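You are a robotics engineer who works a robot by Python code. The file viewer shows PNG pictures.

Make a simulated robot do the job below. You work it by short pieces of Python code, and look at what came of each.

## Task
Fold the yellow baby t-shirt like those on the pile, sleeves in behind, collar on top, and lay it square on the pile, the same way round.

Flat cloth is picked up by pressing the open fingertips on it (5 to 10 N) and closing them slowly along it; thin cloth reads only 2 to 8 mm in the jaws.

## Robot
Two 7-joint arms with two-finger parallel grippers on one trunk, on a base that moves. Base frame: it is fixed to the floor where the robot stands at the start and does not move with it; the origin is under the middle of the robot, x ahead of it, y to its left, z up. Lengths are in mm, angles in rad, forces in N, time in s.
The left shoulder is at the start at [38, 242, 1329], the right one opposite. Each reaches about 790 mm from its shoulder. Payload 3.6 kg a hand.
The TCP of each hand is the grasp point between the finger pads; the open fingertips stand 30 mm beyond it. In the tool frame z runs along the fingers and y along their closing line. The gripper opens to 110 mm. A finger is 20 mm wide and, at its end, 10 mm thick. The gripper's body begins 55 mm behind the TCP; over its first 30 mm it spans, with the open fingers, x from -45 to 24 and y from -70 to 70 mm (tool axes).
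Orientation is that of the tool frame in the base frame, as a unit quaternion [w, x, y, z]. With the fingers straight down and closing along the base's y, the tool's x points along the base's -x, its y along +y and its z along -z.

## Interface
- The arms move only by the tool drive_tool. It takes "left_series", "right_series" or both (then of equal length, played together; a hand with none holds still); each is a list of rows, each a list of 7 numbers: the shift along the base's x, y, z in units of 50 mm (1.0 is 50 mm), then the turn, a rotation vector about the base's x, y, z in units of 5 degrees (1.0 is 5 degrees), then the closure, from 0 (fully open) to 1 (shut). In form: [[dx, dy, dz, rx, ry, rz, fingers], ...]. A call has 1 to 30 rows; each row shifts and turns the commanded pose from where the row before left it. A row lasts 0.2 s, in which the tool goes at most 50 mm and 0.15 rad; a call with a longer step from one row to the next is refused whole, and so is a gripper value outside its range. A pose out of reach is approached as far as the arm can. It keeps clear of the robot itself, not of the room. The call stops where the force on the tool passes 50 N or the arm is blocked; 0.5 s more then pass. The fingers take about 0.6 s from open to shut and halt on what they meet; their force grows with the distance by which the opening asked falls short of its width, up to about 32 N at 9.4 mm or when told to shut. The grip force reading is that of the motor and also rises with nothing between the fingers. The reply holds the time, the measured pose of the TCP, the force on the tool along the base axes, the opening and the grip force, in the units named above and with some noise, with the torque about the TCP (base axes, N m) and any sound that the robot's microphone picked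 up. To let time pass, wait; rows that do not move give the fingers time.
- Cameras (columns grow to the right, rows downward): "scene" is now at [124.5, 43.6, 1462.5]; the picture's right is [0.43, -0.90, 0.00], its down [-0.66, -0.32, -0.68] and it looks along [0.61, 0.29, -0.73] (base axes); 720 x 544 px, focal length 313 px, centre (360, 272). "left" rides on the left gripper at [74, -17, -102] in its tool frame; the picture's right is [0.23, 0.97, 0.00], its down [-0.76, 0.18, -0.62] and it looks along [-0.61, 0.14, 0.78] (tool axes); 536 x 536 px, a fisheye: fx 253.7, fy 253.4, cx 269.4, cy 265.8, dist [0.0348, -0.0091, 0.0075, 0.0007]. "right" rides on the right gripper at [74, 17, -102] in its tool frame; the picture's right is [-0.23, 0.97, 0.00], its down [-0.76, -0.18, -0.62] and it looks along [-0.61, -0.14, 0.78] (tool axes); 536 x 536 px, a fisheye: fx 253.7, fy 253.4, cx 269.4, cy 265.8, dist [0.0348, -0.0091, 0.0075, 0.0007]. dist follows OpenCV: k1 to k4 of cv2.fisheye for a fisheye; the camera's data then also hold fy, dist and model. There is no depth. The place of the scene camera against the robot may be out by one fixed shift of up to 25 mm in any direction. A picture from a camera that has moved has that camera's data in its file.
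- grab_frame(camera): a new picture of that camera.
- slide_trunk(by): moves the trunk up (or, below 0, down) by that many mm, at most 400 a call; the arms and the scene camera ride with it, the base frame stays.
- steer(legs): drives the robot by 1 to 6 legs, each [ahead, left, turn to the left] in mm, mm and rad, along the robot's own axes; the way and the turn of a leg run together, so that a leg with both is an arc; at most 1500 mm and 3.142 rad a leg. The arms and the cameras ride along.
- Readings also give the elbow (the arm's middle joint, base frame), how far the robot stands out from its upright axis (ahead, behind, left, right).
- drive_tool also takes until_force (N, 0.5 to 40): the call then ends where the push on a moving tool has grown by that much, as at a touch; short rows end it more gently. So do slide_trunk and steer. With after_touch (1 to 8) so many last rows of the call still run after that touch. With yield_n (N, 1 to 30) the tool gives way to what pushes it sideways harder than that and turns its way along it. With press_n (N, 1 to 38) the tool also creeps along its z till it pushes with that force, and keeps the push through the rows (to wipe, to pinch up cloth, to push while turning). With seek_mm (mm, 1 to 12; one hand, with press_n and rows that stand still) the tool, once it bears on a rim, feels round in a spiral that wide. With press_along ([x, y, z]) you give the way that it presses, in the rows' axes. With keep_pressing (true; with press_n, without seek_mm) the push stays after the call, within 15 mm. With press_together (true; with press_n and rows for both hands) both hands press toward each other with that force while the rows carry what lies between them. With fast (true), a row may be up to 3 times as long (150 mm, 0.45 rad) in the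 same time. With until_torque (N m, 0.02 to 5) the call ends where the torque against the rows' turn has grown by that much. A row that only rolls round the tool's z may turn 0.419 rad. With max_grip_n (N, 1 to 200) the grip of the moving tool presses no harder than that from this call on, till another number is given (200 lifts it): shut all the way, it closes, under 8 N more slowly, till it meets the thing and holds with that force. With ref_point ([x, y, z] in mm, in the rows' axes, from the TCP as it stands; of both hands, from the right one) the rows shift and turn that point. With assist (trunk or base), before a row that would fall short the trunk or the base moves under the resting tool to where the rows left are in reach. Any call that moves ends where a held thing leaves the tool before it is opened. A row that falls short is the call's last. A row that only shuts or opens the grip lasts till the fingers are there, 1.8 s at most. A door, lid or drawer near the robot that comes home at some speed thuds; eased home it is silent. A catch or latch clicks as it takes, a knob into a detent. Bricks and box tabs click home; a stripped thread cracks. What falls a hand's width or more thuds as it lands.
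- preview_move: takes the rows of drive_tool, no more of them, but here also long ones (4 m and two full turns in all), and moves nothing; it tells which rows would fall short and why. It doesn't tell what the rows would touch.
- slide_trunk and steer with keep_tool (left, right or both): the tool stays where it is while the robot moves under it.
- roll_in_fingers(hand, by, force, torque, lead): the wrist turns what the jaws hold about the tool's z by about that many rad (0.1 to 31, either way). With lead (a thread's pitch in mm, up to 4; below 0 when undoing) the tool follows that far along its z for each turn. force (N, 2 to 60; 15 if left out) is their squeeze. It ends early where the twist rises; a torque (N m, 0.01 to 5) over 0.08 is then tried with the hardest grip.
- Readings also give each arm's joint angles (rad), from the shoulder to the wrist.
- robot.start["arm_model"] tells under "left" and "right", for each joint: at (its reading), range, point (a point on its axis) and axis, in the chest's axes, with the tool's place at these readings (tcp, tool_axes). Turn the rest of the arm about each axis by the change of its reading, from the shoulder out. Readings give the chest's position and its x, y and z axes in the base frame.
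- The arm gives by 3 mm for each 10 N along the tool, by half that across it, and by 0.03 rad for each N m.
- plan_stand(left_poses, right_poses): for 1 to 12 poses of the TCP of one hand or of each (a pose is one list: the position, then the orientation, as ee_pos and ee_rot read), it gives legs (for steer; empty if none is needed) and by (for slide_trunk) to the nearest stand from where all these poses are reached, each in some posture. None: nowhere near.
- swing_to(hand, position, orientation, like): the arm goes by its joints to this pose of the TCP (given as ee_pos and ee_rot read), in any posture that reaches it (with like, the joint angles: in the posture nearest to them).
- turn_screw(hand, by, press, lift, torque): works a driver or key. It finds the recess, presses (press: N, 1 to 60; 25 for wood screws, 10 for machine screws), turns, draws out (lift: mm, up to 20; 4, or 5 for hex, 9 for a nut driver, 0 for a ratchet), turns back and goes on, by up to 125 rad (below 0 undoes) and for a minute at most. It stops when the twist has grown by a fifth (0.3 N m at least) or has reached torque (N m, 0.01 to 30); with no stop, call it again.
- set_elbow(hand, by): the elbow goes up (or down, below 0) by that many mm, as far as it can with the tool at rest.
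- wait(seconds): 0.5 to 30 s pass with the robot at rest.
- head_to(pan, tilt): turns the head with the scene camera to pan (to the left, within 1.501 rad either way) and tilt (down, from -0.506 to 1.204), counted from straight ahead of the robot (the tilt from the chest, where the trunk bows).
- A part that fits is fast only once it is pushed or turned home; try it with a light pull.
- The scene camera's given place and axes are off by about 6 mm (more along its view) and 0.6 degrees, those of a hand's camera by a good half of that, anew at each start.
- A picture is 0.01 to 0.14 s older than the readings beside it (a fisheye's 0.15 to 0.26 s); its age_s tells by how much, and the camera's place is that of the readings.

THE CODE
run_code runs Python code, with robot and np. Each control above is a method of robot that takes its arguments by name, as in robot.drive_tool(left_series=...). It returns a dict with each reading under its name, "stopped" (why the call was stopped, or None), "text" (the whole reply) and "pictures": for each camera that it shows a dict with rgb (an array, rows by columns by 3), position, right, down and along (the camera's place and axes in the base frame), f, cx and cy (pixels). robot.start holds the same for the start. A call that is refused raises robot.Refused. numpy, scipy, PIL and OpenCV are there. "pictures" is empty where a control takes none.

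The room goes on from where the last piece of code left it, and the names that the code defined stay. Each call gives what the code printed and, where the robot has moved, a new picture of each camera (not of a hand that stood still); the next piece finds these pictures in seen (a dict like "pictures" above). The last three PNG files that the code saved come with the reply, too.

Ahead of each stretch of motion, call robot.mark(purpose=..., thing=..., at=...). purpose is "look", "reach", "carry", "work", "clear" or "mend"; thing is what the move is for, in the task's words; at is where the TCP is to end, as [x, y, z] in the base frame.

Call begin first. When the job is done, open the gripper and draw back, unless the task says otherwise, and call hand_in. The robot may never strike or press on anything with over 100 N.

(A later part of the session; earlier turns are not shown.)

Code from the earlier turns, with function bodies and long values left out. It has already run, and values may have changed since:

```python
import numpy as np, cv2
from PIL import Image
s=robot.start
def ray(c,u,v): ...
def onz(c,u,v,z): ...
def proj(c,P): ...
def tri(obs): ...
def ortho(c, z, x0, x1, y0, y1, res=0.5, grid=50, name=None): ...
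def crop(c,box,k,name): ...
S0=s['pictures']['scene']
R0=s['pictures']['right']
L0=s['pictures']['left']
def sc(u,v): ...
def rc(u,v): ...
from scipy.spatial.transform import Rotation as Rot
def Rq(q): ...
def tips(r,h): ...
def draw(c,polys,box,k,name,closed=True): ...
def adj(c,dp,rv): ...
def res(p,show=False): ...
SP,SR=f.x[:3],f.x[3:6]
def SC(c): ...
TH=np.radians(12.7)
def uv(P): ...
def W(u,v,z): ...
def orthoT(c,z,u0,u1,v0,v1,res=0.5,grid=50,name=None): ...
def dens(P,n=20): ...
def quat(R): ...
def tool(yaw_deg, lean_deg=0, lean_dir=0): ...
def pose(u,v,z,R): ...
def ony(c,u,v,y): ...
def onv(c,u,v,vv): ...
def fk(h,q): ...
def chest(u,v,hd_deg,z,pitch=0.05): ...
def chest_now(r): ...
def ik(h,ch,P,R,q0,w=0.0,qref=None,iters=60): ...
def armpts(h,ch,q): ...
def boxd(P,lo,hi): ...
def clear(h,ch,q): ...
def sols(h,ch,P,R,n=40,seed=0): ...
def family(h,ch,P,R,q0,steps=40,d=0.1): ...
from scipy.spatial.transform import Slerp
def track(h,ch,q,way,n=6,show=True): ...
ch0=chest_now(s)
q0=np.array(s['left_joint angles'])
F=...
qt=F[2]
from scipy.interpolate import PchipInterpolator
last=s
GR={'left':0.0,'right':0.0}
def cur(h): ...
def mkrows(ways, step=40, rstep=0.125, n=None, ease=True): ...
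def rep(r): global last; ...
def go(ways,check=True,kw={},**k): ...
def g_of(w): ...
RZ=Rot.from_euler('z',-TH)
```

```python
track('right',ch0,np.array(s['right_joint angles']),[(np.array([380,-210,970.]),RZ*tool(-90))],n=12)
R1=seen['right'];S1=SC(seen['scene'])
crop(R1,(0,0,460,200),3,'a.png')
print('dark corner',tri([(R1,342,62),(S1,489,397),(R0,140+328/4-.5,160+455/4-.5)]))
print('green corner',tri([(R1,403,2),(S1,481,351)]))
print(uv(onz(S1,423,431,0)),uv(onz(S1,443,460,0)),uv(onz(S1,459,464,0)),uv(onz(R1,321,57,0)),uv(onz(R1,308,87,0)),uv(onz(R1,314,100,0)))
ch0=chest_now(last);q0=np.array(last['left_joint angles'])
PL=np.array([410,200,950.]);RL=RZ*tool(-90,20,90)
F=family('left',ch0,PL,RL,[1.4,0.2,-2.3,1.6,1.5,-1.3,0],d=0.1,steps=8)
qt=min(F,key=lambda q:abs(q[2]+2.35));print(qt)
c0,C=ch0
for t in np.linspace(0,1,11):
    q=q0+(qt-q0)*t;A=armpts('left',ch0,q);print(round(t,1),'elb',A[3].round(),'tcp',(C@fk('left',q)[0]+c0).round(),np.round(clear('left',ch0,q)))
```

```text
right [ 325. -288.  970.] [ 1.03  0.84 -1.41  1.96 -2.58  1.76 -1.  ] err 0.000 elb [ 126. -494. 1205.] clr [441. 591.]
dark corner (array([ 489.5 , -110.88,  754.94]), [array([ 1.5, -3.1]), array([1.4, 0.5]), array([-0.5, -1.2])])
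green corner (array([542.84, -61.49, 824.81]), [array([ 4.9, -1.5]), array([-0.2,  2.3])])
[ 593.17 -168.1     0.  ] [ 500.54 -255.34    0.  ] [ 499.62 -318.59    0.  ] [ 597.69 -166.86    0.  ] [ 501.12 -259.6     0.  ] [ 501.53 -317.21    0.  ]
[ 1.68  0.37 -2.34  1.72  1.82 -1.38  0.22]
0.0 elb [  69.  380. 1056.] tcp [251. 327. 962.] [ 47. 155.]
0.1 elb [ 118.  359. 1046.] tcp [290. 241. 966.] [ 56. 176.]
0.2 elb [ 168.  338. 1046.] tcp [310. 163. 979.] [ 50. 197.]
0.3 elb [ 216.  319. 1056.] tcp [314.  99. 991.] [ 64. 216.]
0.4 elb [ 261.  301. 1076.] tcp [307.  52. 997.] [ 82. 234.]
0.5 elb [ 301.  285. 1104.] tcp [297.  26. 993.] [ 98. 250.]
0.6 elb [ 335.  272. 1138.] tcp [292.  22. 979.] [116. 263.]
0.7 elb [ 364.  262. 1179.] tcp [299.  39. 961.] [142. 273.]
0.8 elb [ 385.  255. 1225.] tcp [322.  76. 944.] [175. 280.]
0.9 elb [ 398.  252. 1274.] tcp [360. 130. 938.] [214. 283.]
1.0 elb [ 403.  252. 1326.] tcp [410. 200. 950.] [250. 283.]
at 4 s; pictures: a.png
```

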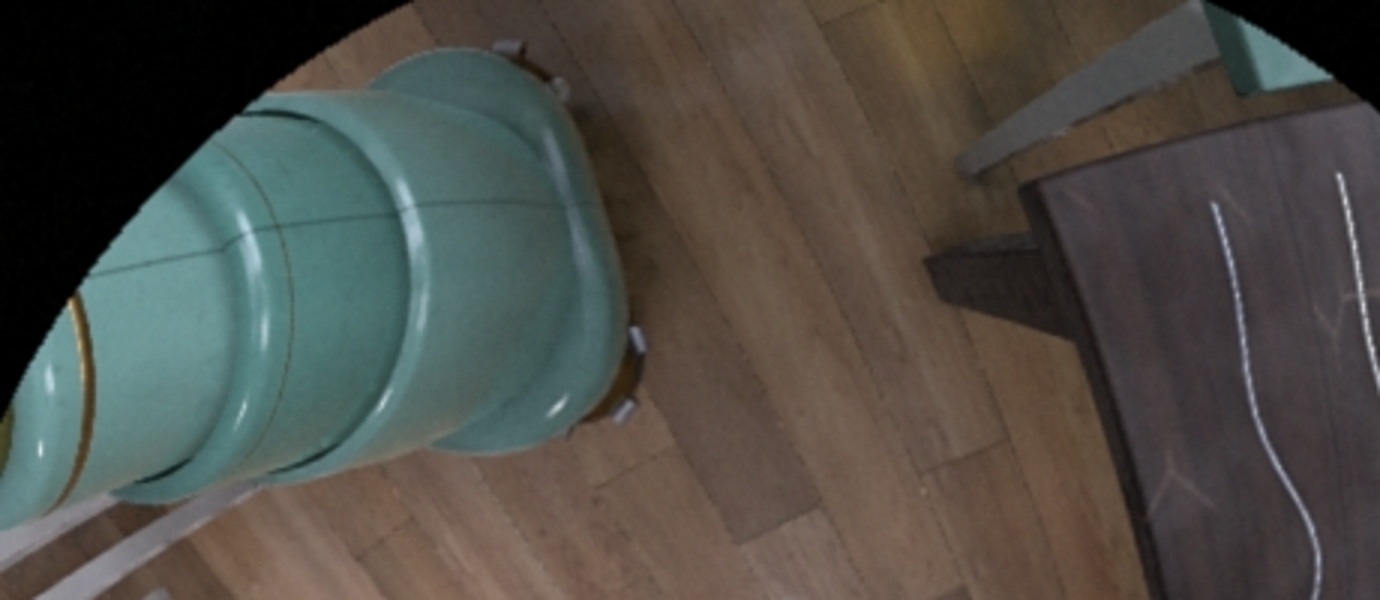

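```python
def segd(P,A,B):
    t=np.clip((P-A)@(B-A)/((B-A)@(B-A)),0,1);return np.linalg.norm(P-A-t*(B-A))
A0=cur('left')[0]
for PL in[(410,200,950),(380,200,950),(360,200,950),(380,170,950),(380,230,950),(360,230,930)]:
  for lean in(10,25):
    PL=np.array(PL,float);RL=RZ*tool(-90,lean,90)
    F=family('left',ch0,PL,RL,[1.4,0.2,-2.3,1.6,1.5,-1.3,0],d=0.1,steps=6)
    qt=min(F,key=lambda q:abs(q[2]+2.3))
    qs=[q0+(qt-q0)*t for t in np.linspace(0,1,21)]
    print(PL,lean,qt,'dev',round(max(segd(C@fk('left',q)[0]+c0,A0,PL) for q in qs)),'clr',np.round(np.min([clear('left',ch0,q) for q in qs],0)))
```

```text
[410. 200. 950.] 10 [ 1.67  0.49 -2.3   1.77  1.75 -1.23  0.1 ] dev 198 clr [ 43. 155.]
[410. 200. 950.] 25 [ 1.64  0.34 -2.3   1.69  1.85 -1.52  0.29] dev 211 clr [ 47. 155.]
[380. 200. 950.] 10 [ 1.68  0.52 -2.32  1.89  1.68 -1.23  0.21] dev 189 clr [ 41. 155.]
[380. 200. 950.] 25 [ 1.62  0.38 -2.28  1.81  1.8  -1.58  0.41] dev 192 clr [ 47. 155.]
[360. 200. 950.] 10 [ 1.65  0.56 -2.28  1.97  1.63 -1.3   0.29] dev 172 clr [ 39. 155.]
[360. 200. 950.] 25 [ 1.62  0.38 -2.3   1.88  1.78 -1.58  0.48] dev 190 clr [ 47. 155.]
[380. 170. 950.] 10 [ 1.67  0.44 -2.29  1.86  1.71 -1.25  0.26] dev 182 clr [ 46. 155.]
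[380. 170. 950.] 25 [ 1.64  0.27 -2.31  1.76  1.86 -1.53  0.43] dev 199 clr [ 47. 155.]
[380. 230. 950.] 10 [ 1.66  0.63 -2.29  1.91  1.64 -1.27  0.16] dev 185 clr [ 35. 155.]
[380. 230. 950.] 25 [ 1.63  0.46 -2.3   1.84  1.76 -1.56  0.37] dev 201 clr [ 45. 155.]
[360. 230. 930.] 10 [ 1.61  0.63 -2.32  1.94  1.56 -1.24  0.22] dev 186 clr [ 35. 155.]
[360. 230. 930.] 25 [ 1.59  0.45 -2.33  1.87  1.69 -1.53  0.43] dev 203 clr [ 46. 155.]
at 4 s; pictures: none, as the robot has not moved
```

```python
PL=np.array([380,195,950.]);RL=RZ*tool(-90,22,90)
F=family('left',ch0,PL,RL,[1.4,0.2,-2.3,1.6,1.5,-1.3,0],d=0.05,steps=10)
qt=min(F,key=lambda q:abs(q[2]+2.3));print(qt)
robot.mark(purpose='reach',thing='yellow baby t-shirt',at=list(W(756,390,792)))
r=rep(robot.swing_to(hand='left',position=list(PL),orientation=quat(RL),like=list(qt)))
print(r['text'])
```

```text
[ 1.65  0.38 -2.31  1.82  1.79 -1.48  0.37]
t 6.5 stopped stopped (left hand): the arm was blocked; the commanded pose is now the measured one
  left [338.8 101.3 978.6] F [0.3, -0.2, -0.4] open 110.2 grip 0.1 q [ 0.09  0.4  -0.32  2.24  1.67 -2.5   1.19] elb [ 153.  329. 1039.]
  right [ 324.9 -289.1  970.6] F [-0.1, 0.3, -0.2] open 54.1 grip 0.1 q [ 1.03  0.84 -1.41  1.96 -2.58  1.76 -0.99] elb [ 126. -495. 1206.]
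  chest [  18.   -4. 1330.] clr [ 66. 207.]
time_s: 6.5
left_ee_pos: [308.2, 173.3, 978.6]
left_ee_rot: [0.039, 0.228, 0.964, -0.128]
left_contact_force: [0.3, -0.2, -0.4]
left_wrist_torque: [-0.01, 0.02, -0.02]
left_opening: 110.2
left_grip_force: 0.1
left_joint angles: [0.089, 0.398, -0.318, 2.238, 1.669, -2.498, 1.187]
left_elbow: [77.0, 354.1, 1038.8]
right_ee_pos: [380.5, -210.6, 970.6]
right_ee_rot: [-0.001, 0.709, 0.705, -0.001]
right_contact_force: [-0.1, 0.3, -0.2]
right_wrist_torque: [-0.04, 0.0, 0.0]
right_opening: 54.1
right_grip_force: 0.1
right_joint angles: [1.033, 0.84, -1.408, 1.962, -2.576, 1.758, -0.995]
right_elbow: [231.8, -455.0, 1205.9]
the left forearm leant on something, up to 29 N
trunk travel left (down, up): [-443.0, 320.0]
robot x, y, heading: [1.8, 1.5, -0.001]
stands out: [440.0, 280.0, 430.0, 520.0]
chest position: [18.6, 0.0, 1330.0]
chest axes: [[0.9987, 0.0, -0.0502], [0.0, 1.0, 0.0001], [0.0502, -0.0001, 0.9987]]
head pan, tilt: [0.445, 0.82]
stops so far: 1
stopped (left hand): the arm was blocked; the commanded pose is now the measured one
at 6 s; pictures: scene, left
```

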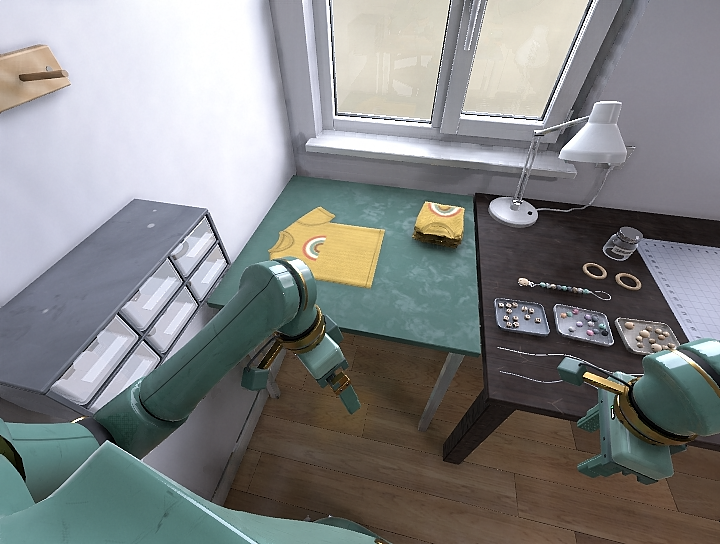

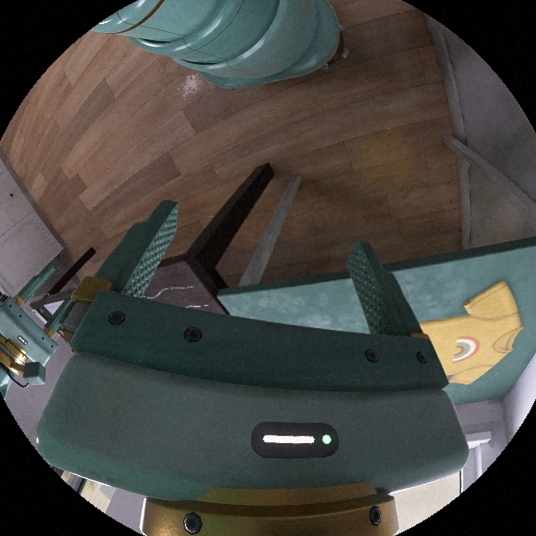

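```python
S2=SC(seen['scene']);L2=seen['left']
def cabbox(u0,u1,v0,z0,z1): return [dens([W(u0,v0,z0),W(u1,v0,z0),W(u1,v0,z1),W(u0,v0,z1)]),dens([W(u0,v0,z1),W(u1,v0,z1),W(u1,535,z1),W(u0,535,z1)])]
draw(S2,cabbox(190,547,383,960,1105),(0,180,280,500),4,'a.png')
crop(L0,(400,80,536,480),3,'b.png')
for px in[(47,392),(95,414),(119,316),(0,381)]: print(onv(S2,*px,383).round(),uv(onz(S2,*px,1105)).round())
print(armpts('left',chest_now(last),last['left_joint angles']).round())
```

```text
[ 199.  383. 1097.] [ 197.  374. 1105.]
[ 202.  383. 1014.] [ 188.  304. 1105.]
[ 308.  383. 1092.] [ 301.  369. 1105.]
[ 189.  383. 1148.] [ 196.  437. 1105.]
[[  75.  161. 1329.]
 [  90.  227. 1329.]
 [ 102.  262. 1243.]
 [ 153.  328. 1040.]
 [ 228.  271. 1063.]
 [ 346.  151. 1162.]
 [ 344.  137. 1109.]
 [ 338.  101.  979.]]
at 6 s; pictures: a.png, b.png
```

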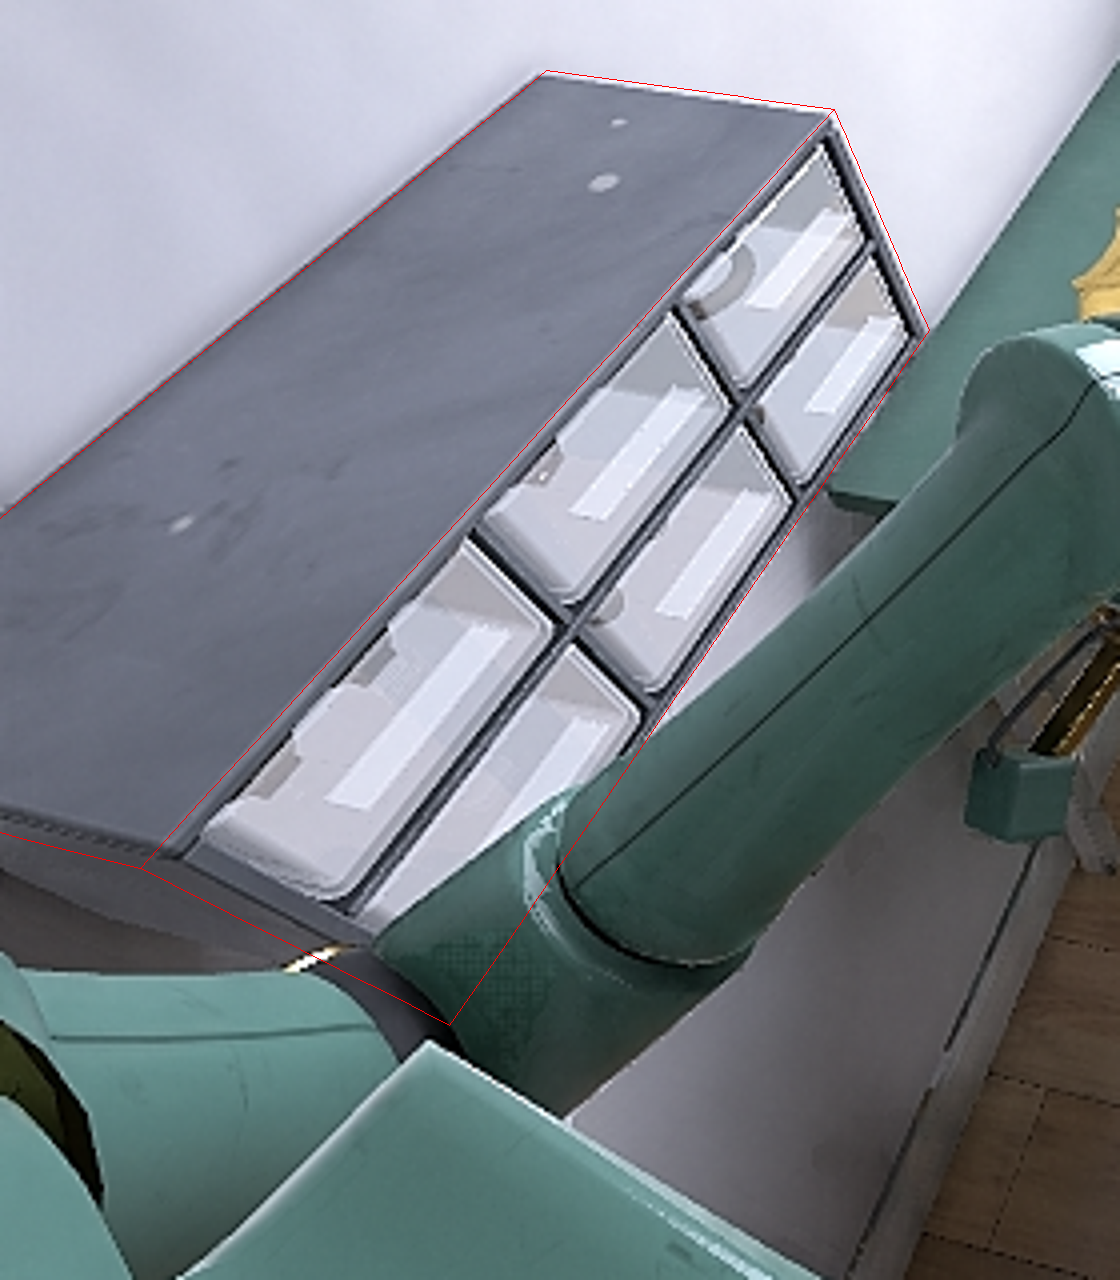

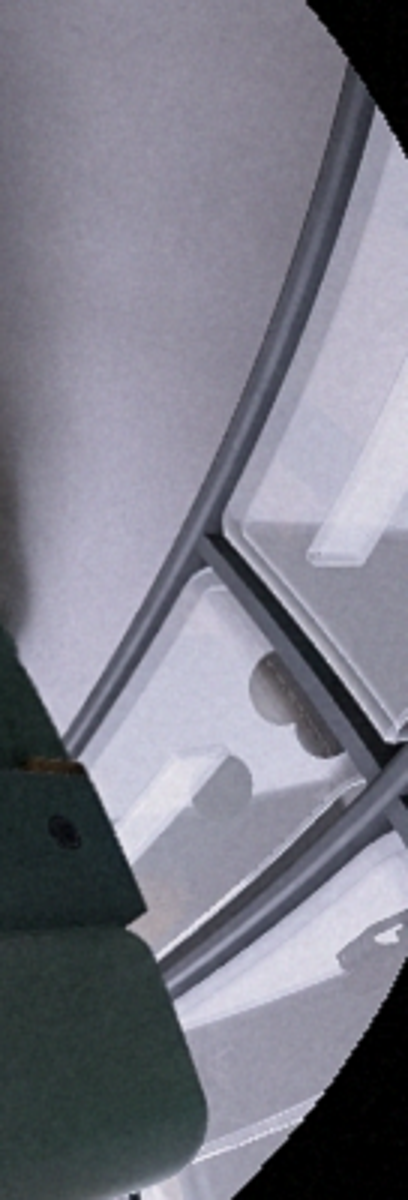

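```python
def clear(h,ch,q):
    A=armpts(h,ch,q);P=np.concatenate([np.linspace(A[i],A[i+1],8) for i in range(1,6)])
    return boxd(P,[196,378,960],[547,540,1105]).min(),(535-P[:,1]).min()
ch0=chest_now(last);c0,C=ch0;q0=np.array(last['left_joint angles']);print(clear('left',ch0,q0))
for qm in([0.6,0.08,-0.55,2.0,1.3,-2.4,0.7],[0.7,0.1,-0.7,2.0,1.4,-2.3,0.7],[0.7,0.05,-0.6,1.9,1.3,-2.4,0.6]):
    qm=np.array(qm);print(qm)
    for a,b in((q0,qm),(qm,qt)):
        for t in np.linspace(0,1,7):
            q=a+(b-a)*t;A=armpts('left',ch0,q);p,Rm,_,_=fk('left',q)
            print('  ',round(t,1),'elb',A[3].round(),'tcp',(C@p+c0).round(),'z',(C@Rm)[:,2],np.round(clear('left',ch0,q)))
```

```text
(np.float64(65.48690176052742), np.float64(206.56286624669048))
[ 0.6   0.08 -0.55  2.    1.3  -2.4   0.7 ]
   0.0 elb [ 153.  328. 1040.] tcp [308. 173. 979.] z [ 0.02 -0.27 -0.96] [ 65. 207.]
   0.2 elb [ 174.  307. 1038.] tcp [337. 154. 991.] z [ 0.08 -0.27 -0.96] [ 75. 228.]
   0.3 elb [ 195.  285. 1040.] tcp [ 364.  134. 1007.] z [ 0.14 -0.28 -0.95] [ 93. 250.]
   0.5 elb [ 215.  263. 1044.] tcp [ 391.  114. 1026.] z [ 0.21 -0.28 -0.94] [115. 272.]
   0.7 elb [ 235.  240. 1052.] tcp [ 415.   92. 1049.] z [ 0.27 -0.28 -0.92] [138. 295.]
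   0.8 elb [ 255.  218. 1063.] tcp [ 437.   70. 1074.] z [ 0.34 -0.28 -0.9 ] [157. 305.]
   1.0 elb [ 272.  196. 1076.] tcp [ 456.   48. 1102.] z [ 0.4  -0.28 -0.87] [175. 308.]
   0.0 elb [ 272.  196. 1076.] tcp [ 456.   48. 1102.] z [ 0.4  -0.28 -0.87] [175. 308.]
   0.2 elb [ 311.  197. 1109.] tcp [ 426.  -18. 1107.] z [ 0.35 -0.33 -0.88] [179. 308.]
   0.3 elb [ 343.  201. 1145.] tcp [ 391.  -46. 1081.] z [ 0.27 -0.28 -0.92] [182. 307.]
   0.5 elb [ 368.  208. 1185.] tcp [ 366.  -32. 1038.] z [ 0.2  -0.16 -0.97] [188. 305.]
   0.7 elb [ 387.  220. 1228.] tcp [359.  18. 993.] z [ 0.13  0.02 -0.99] [201. 302.]
   0.8 elb [ 399.  235. 1273.] tcp [366.  97. 961.] z [ 0.07  0.21 -0.97] [221. 298.]
   1.0 elb [ 402.  254. 1319.] tcp [380. 195. 951.] z [ 0.    0.37 -0.93] [242. 281.]
[ 0.7  0.1 -0.7  2.   1.4 -2.3  0.7]
   0.0 elb [ 153.  328. 1040.] tcp [308. 173. 979.] z [ 0.02 -0.27 -0.96] [ 65. 207.]
   0.2 elb [ 178.  306. 1039.] tcp [335. 145. 994.] z [ 0.07 -0.29 -0.95] [ 74. 229.]
   0.3 elb [ 204.  284. 1043.] tcp [ 360.  116. 1014.] z [ 0.12 -0.32 -0.94] [ 94. 251.]
   0.5 elb [ 228.  261. 1050.] tcp [ 383.   86. 1036.] z [ 0.18 -0.34 -0.92] [117. 274.]
   0.7 elb [ 252.  238. 1061.] tcp [ 403.   56. 1061.] z [ 0.23 -0.36 -0.91] [140. 297.]
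   0.8 elb [ 275.  216. 1076.] tcp [ 419.   27. 1089.] z [ 0.29 -0.37 -0.88] [159. 305.]
   1.0 elb [ 295.  194. 1094.] tcp [ 432.   -3. 1118.] z [ 0.35 -0.38 -0.86] [179. 308.]
   0.0 elb [ 295.  194. 1094.] tcp [ 432.   -3. 1118.] z [ 0.35 -0.38 -0.86] [179. 308.]
   0.2 elb [ 327.  196. 1126.] tcp [ 399.  -43. 1105.] z [ 0.28 -0.36 -0.89] [182. 308.]
   0.3 elb [ 353.  201. 1160.] tcp [ 371.  -51. 1071.] z [ 0.21 -0.27 -0.94] [185. 307.]
   0.5 elb [ 374.  210. 1198.] tcp [ 355.  -26. 1028.] z [ 0.15 -0.12 -0.98] [192. 304.]
   0.7 elb [ 390.  221. 1237.] tcp [354.  28. 988.] z [ 0.1   0.05 -0.99] [205. 301.]
   0.8 elb [ 399.  236. 1277.] tcp [365. 104. 960.] z [ 0.06  0.23 -0.97] [223. 297.]
   1.0 elb [ 402.  254. 1319.] tcp [380. 195. 951.] z [ 0.    0.37 -0.93] [242. 281.]
[ 0.7   0.05 -0.6   1.9   1.3  -2.4   0.6 ]
   0.0 elb [ 153.  328. 1040.] tcp [308. 173. 979.] z [ 0.02 -0.27 -0.96] [ 65. 207.]
   0.2 elb [ 178.  304. 1039.] tcp [341. 152. 991.] z [ 0.08 -0.27 -0.96] [ 76. 231.]
   0.3 elb [ 203.  279. 1042.] tcp [ 373.  130. 1008.] z [ 0.14 -0.27 -0.95] [ 99. 256.]
   0.5 elb [ 228.  254. 1049.] tcp [ 403.  106. 1029.] z [ 0.2  -0.27 -0.94] [124. 281.]
   0.7 elb [ 252.  229. 1061.] tcp [ 430.   82. 1054.] z [ 0.27 -0.27 -0.92] [148. 301.]
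   0.8 elb [ 274.  205. 1076.] tcp [ 454.   56. 1083.] z [ 0.34 -0.26 -0.9 ] [168. 308.]
   1.0 elb [ 293.  181. 1095.] tcp [ 475.   31. 1115.] z [ 0.41 -0.25 -0.88] [190. 308.]
   0.0 elb [ 293.  181. 1095.] tcp [ 475.   31. 1115.] z [ 0.41 -0.25 -0.88] [190. 308.]
   0.2 elb [ 326.  185. 1127.] tcp [ 444.  -26. 1115.] z [ 0.37 -0.28 -0.88] [193. 308.]
   0.3 elb [ 352.  192. 1161.] tcp [ 410.  -47. 1086.] z [ 0.31 -0.24 -0.92] [195. 308.]
   0.5 elb [ 374.  202. 1198.] tcp [ 385.  -30. 1042.] z [ 0.24 -0.12 -0.96] [199. 307.]
   0.7 elb [ 390.  216. 1237.] tcp [375.  21. 997.] z [ 0.17  0.05 -0.98] [209. 303.]
   0.8 elb [ 399.  233. 1278.] tcp [375. 100. 964.] z [ 0.09  0.22 -0.97] [225. 298.]
   1.0 elb [ 402.  254. 1319.] tcp [380. 195. 951.] z [ 0.    0.37 -0.93] [242. 281.]
at 6 s; pictures: none, as the robot has not moved
```

```python
from scipy.optimize import minimize
RC=np.array([[397,-136,1072.],[380,-210,1160],[380,-210,1060],[430,-190,1020],[330,-190,1020]])
def evalp(qm,show=False):
    cs=[];ds=[];dev=[];L=0;pp=None
    for k,(a,b) in enumerate(((q0,qm),(qm,qt))):
        A_=C@fk('left',a)[0]+c0;B_=C@fk('left',b)[0]+c0
        for t in np.linspace(0,1,9):
            q=a+(b-a)*t;p,Rm,pts,_=fk('left',q);p=C@p+c0;Rm=C@Rm
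            G=np.array([p+Rm@np.array(o) for o in[(74,-17,-102),(0,60,-70),(0,-60,-70),(0,60,20),(0,-60,20),(0,0,-190)]])
            ds.append(np.linalg.norm(G[:,None]-RC[None],axis=2).min());dev.append(segd(p,A_,B_))
            cs.append(clear('left',ch0,q)[0]-(min(110,65+t*80) if k==0 else 110))
            if pp is not None:L+=np.linalg.norm(p-pp)
            pp=p
            if show: print(k,round(t,2),p.round(),armpts('left',ch0,q)[3].round(),round(clear('left',ch0,q)[0]),round(ds[-1]))
    return L/10+30*np.linalg.norm(qm-q0)+30*np.linalg.norm(qt-qm)+3*max(0,-min(cs))+2*max(0,130-min(ds))+2*max(0,max(dev)-170)
o=minimize(evalp,[0.55,0.15,-0.5,2.05,1.3,-2.3,0.8],method='Nelder-Mead',options=dict(maxfev=500));qm=o.x;print(qm,o.fun);evalp(qm,True)
```

```text
[ 0.58  0.03 -1.14  1.63  1.43 -2.65  0.87] 139.95460709556662
0 0.0 [308. 173. 979.] [ 153.  328. 1040.] 65 294
0 0.12 [313. 147. 967.] [ 166.  309. 1037.] 75 277
0 0.25 [317. 122. 957.] [ 180.  290. 1036.] 90 256
0 0.38 [320.  97. 948.] [ 193.  270. 1036.] 108 237
0 0.5 [322.  74. 941.] [ 206.  250. 1039.] 128 221
0 0.62 [325.  54. 935.] [ 218.  231. 1043.] 146 209
0 0.75 [328.  35. 930.] [ 230.  212. 1049.] 161 179
0 0.88 [332.  20. 927.] [ 241.  193. 1057.] 174 152
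0 1.0 [338.   8. 925.] [ 251.  175. 1066.] 188 130
1 0.0 [338.   8. 925.] [ 251.  175. 1066.] 188 130
1 0.12 [341.   1. 933.] [ 284.  180. 1088.] 189 133
1 0.25 [342.   4. 936.] [ 314.  186. 1113.] 189 138
1 0.38 [345.  18. 935.] [ 340.  193. 1143.] 189 145
1 0.5 [349.  42. 933.] [ 362.  202. 1175.] 189 155
1 0.62 [355.  73. 932.] [ 379.  213. 1209.] 195 171
1 0.75 [363. 110. 934.] [ 392.  225. 1245.] 207 195
1 0.88 [372. 152. 940.] [ 400.  239. 1282.] 225 227
1 1.0 [380. 195. 951.] [ 402.  254. 1319.] 242 266
at 6 s; pictures: none, as the robot has not moved
```

```python
p,Rm,_,_=fk('left',qm)
robot.mark(purpose='mend',thing='left arm clear of the drawer unit',at=list(PL))
r=rep(robot.swing_to(hand='left',position=list(C@p+c0),orientation=quat(Rot.from_matrix(C@Rm)),like=list(qm)))
if r['stopped'] is None and np.abs(np.array(r['left_joint angles'])-qm).max()<0.2:
    robot.mark(purpose='reach',thing='yellow baby t-shirt',at=list(PL))
    r=rep(robot.swing_to(hand='left',position=list(PL),orientation=quat(RL),like=list(qt)))
print(r['text'])
```

```text
t 8.2 stopped None
  left [331.7 -67.7 924.4] F [-0.1, -0.2, 0.1] open 110.2 grip 0.2 q [ 0.6   0.04 -1.16  1.62  1.44 -2.63  0.88] elb [ 256.  174. 1068.]
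  right [ 324.9 -289.   970.6] F [-0.2, 0.2, -0.3] open 54.1 grip 0.1 q [ 1.03  0.84 -1.41  1.96 -2.58  1.76 -0.99] elb [ 126. -495. 1206.]
  chest [  18.   -4. 1330.] clr [189. 308.]
t 10.5 stopped None
  left [413.7 106.4 949.4] F [-0.1, -0.2, -0.1] open 110.2 grip 0.0 q [ 1.65  0.38 -2.31  1.82  1.78 -1.48  0.38] elb [ 402.  255. 1317.]
  right [ 324.9 -289.1  970.6] F [-0.1, 0.2, -0.1] open 54.1 grip 0.1 q [ 1.03  0.84 -1.41  1.96 -2.58  1.76 -0.99] elb [ 126. -495. 1205.]
  chest [  18.   -4. 1329.] clr [240. 280.]
time_s: 10.5
left_ee_pos: [380.2, 194.8, 949.4]
left_ee_rot: [-0.134, 0.694, 0.695, 0.135]
left_contact_force: [-0.1, -0.2, -0.1]
left_wrist_torque: [0.05, -0.01, -0.01]
left_opening: 110.2
left_grip_force: 0.0
left_joint angles: [1.651, 0.379, -2.309, 1.824, 1.785, -1.477, 0.375]
left_elbow: [336.1, 337.0, 1316.9]
right_ee_pos: [380.5, -210.6, 970.6]
right_ee_rot: [-0.001, 0.708, 0.706, -0.001]
right_contact_force: [-0.1, 0.2, -0.1]
right_wrist_torque: [-0.02, -0.01, 0.0]
right_opening: 54.1
right_grip_force: 0.1
right_joint angles: [1.035, 0.841, -1.408, 1.963, -2.576, 1.761, -0.995]
right_elbow: [232.0, -454.9, 1205.1]
trunk travel left (down, up): [-443.0, 320.0]
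robot x, y, heading: [1.8, 1.4, -0.001]
stands out: [450.0, 280.0, 410.0, 520.0]
chest position: [18.9, -0.2, 1329.2]
chest axes: [[0.9987, 0.0, -0.0507], [0.0, 1.0, 0.0002], [0.0507, -0.0002, 0.9987]]
head pan, tilt: [0.445, 0.82]
stops so far: 1
at 10 s; pictures: scene, left
```

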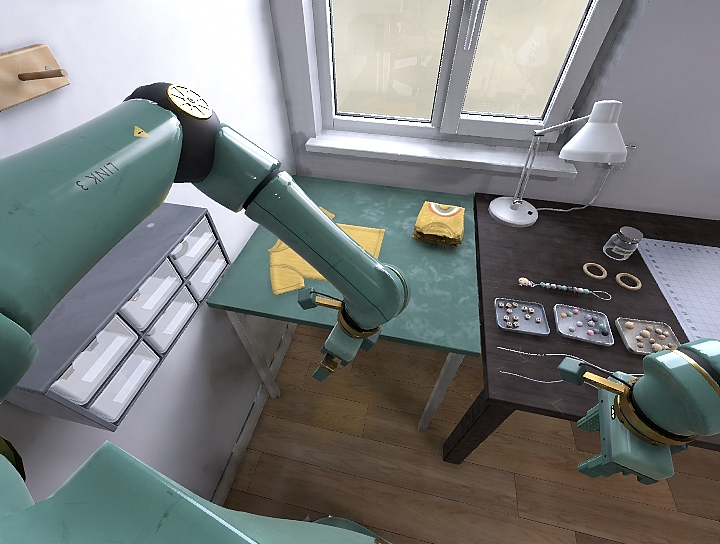

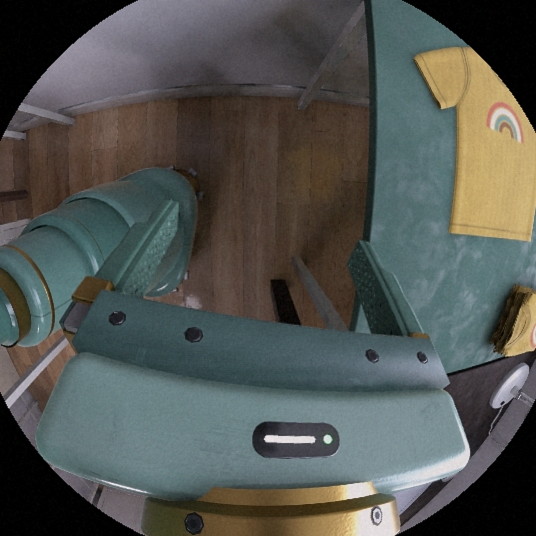

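```python
for px in[(646,345),(630,415),(510,42),(566,88),(628,300),(600,200)]: print(onz(R1,px[0]/3,px[1]/3,60).round(),onz(R1,px[0]/3,px[1]/3,180).round())
L3=seen['left']
r=rep(robot.steer(legs=[[200,62,TH]]));print(r['robot x, y, heading'],uv(np.array(r['robot x, y, heading'])))
```

```text
[ 178. -164.   60.] [ 204. -161.  180.]
[ 130. -247.   60.] [ 161. -234.  180.]
[130. 279.  60.] [162. 230. 180.]
[178. 191.  60.] [204. 152. 180.]
[ 173. -101.   60.] [ 200. -105.  180.]
[177.  35.  60.] [204.  14. 180.]
t 13.7 stopped None
  left [586.5 234.9 949.5] F [0.1, -0.2, -0.1] open 110.2 grip 0.0 q [ 1.65  0.38 -2.31  1.82  1.79 -1.48  0.37] elb [ 542.  376. 1317.]
  right [ 587.  -170.6  970.5] F [0.1, 0.2, -0.1] open 54.1 grip 0.1 q [ 1.03  0.84 -1.41  1.96 -2.58  1.76 -0.99] elb [ 439. -415. 1205.]
  chest [ 225.   40. 1329.] clr [159. 158.]
[192.0, 86.8, 0.225] [206.39  42.47   0.23]
at 14 s; pictures: scene, right, left
```

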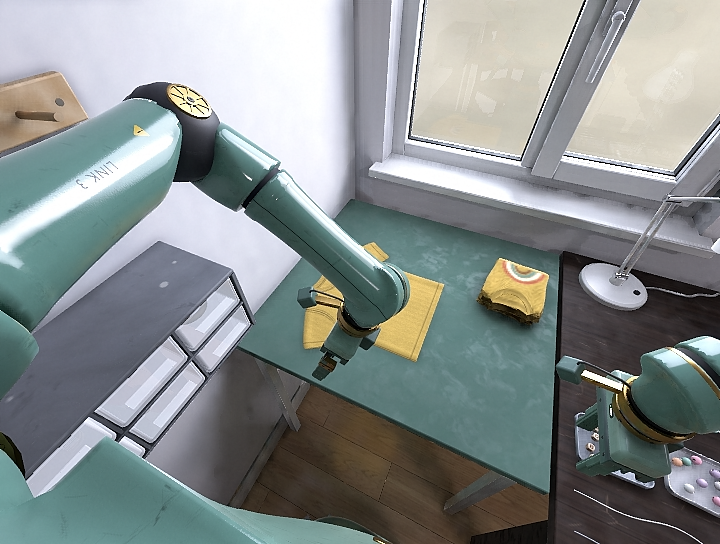

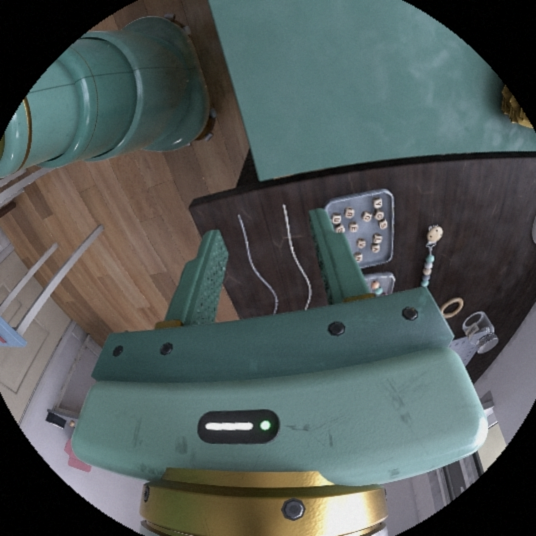

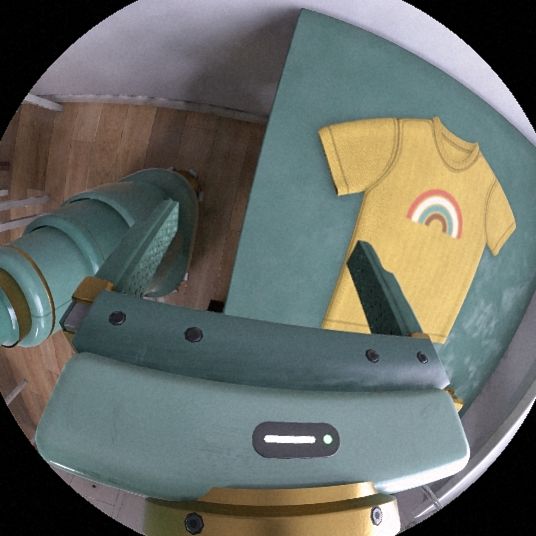

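```python
def SC(c):
    hd=last['robot x, y, heading'][2]
    return adj(c,Rot.from_euler('z',hd).apply(SP),SR)
L4=seen['left'];R4=seen['right'];S4=SC(seen['scene'])
r=rep(robot.steer(legs=[[153,7,0]]));print(r['robot x, y, heading'],uv(np.array(r['robot x, y, heading'])))
L5=r['pictures']['left'] if 'left' in r['pictures'] else robot.grab_frame(camera='left')['pictures']['left']
a=orthoT(L4,765,550,1100,50,520,res=0.8);b=orthoT(L5,765,550,1100,50,520,res=0.8)
Image.fromarray(np.hstack([a,b])).save('a.png')
```

```text
t 16.4 stopped None
  left [740.3 242.1 949.5] F [-0.1, -0.4, -0.1] open 110.2 grip 0.1 q [ 1.65  0.38 -2.31  1.82  1.79 -1.48  0.37] elb [ 695.  384. 1317.]
  right [ 741.3 -163.6  970.5] F [-0.1, 0.3, 0.0] open 54.1 grip 0.1 q [ 1.03  0.84 -1.41  1.96 -2.58  1.76 -0.99] elb [ 593. -408. 1205.]
  chest [ 379.   46. 1329.] clr [224. 151.]
[342.2, 122.7, 0.224] [360.8   44.47   0.22]
at 16 s; pictures: scene, right, left, a.png
```

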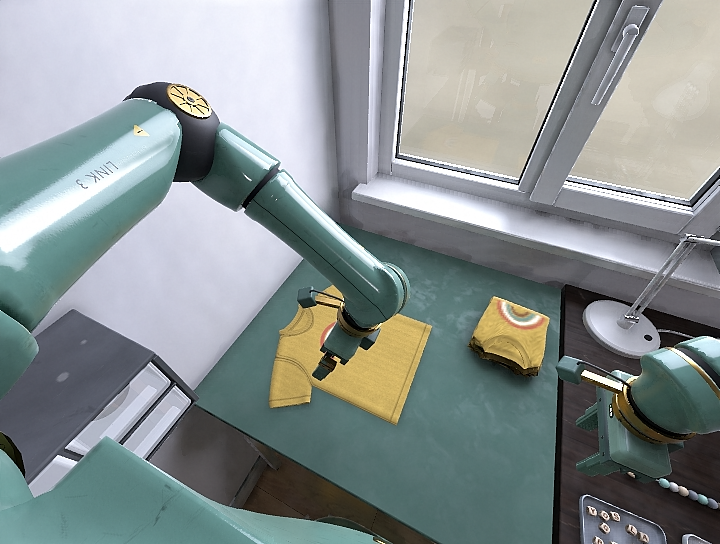

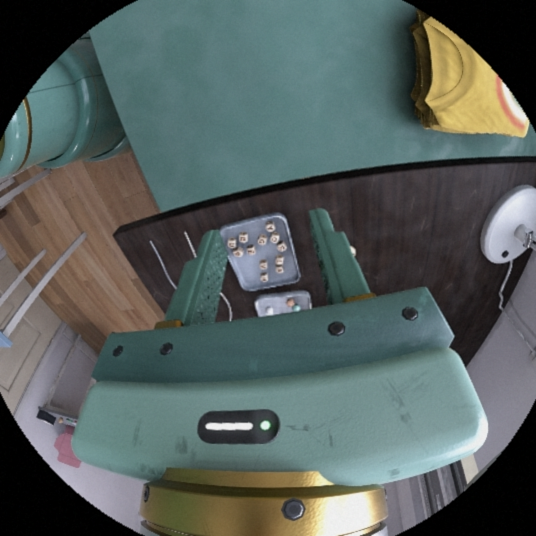

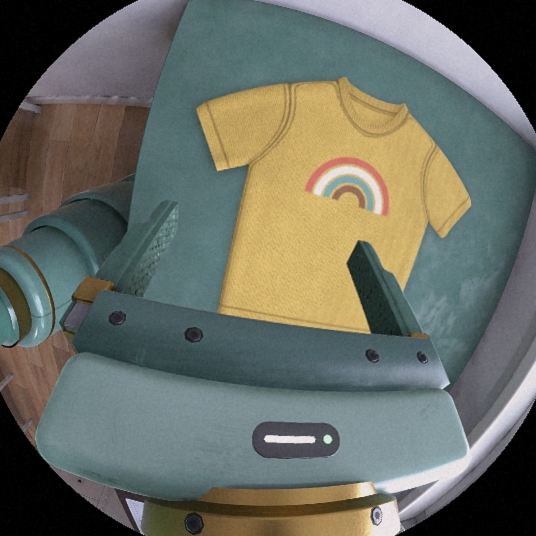

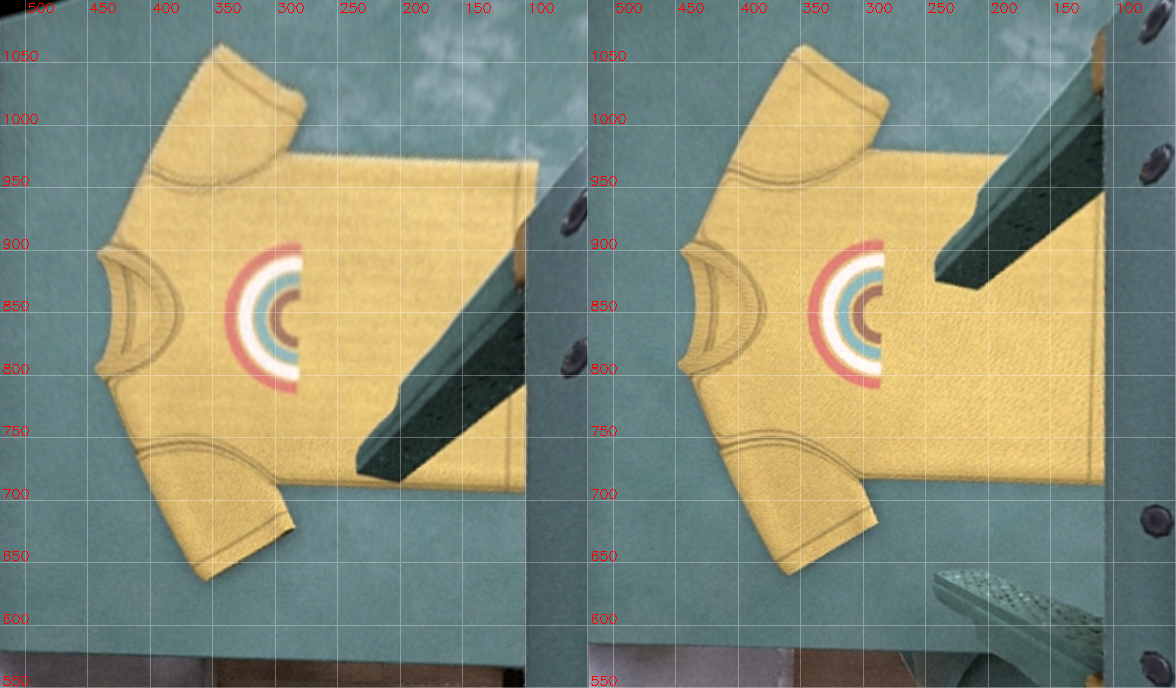

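```python
S5raw=seen['scene'];R5=seen['right']
def rawS(c,hd): # undo SC
    return adj(c,-Rot.from_euler('z',hd).apply(SP),-SR)
views={'S0':(S0,'S',0.0,0),'S4':(rawS(S4,0.225),'S',0.225,1),'S5':(S5raw,'S',0.224,2),'R0':(R0,'R',0,0),'L2':(L2,'L',0,0),'L3':(L3,'L',0,0),'L4':(L4,'L',0,1),'L5':(L5,'L',0,2)}
ims=[]
for k,(c,t,hd,st) in views.items():
    cc=adj(c,Rot.from_euler('z',hd).apply(SP),SR) if t=='S' else c
    im=orthoT(cc,765,560,1100,60,500,res=1.2,grid=100);cv2.putText(im,k,(150,440),0,0.7,(0,0,255),2);ims.append(im)
Image.fromarray(np.vstack([np.hstack(ims[:4]),np.hstack(ims[4:])])).save('a.png')
crop(S5raw,(460,280,560,390),9,'b.png');crop(R5,(396,0,536,150),7,'c.png')
```

```text
at 16 s; pictures: a.png, b.png, c.png
```

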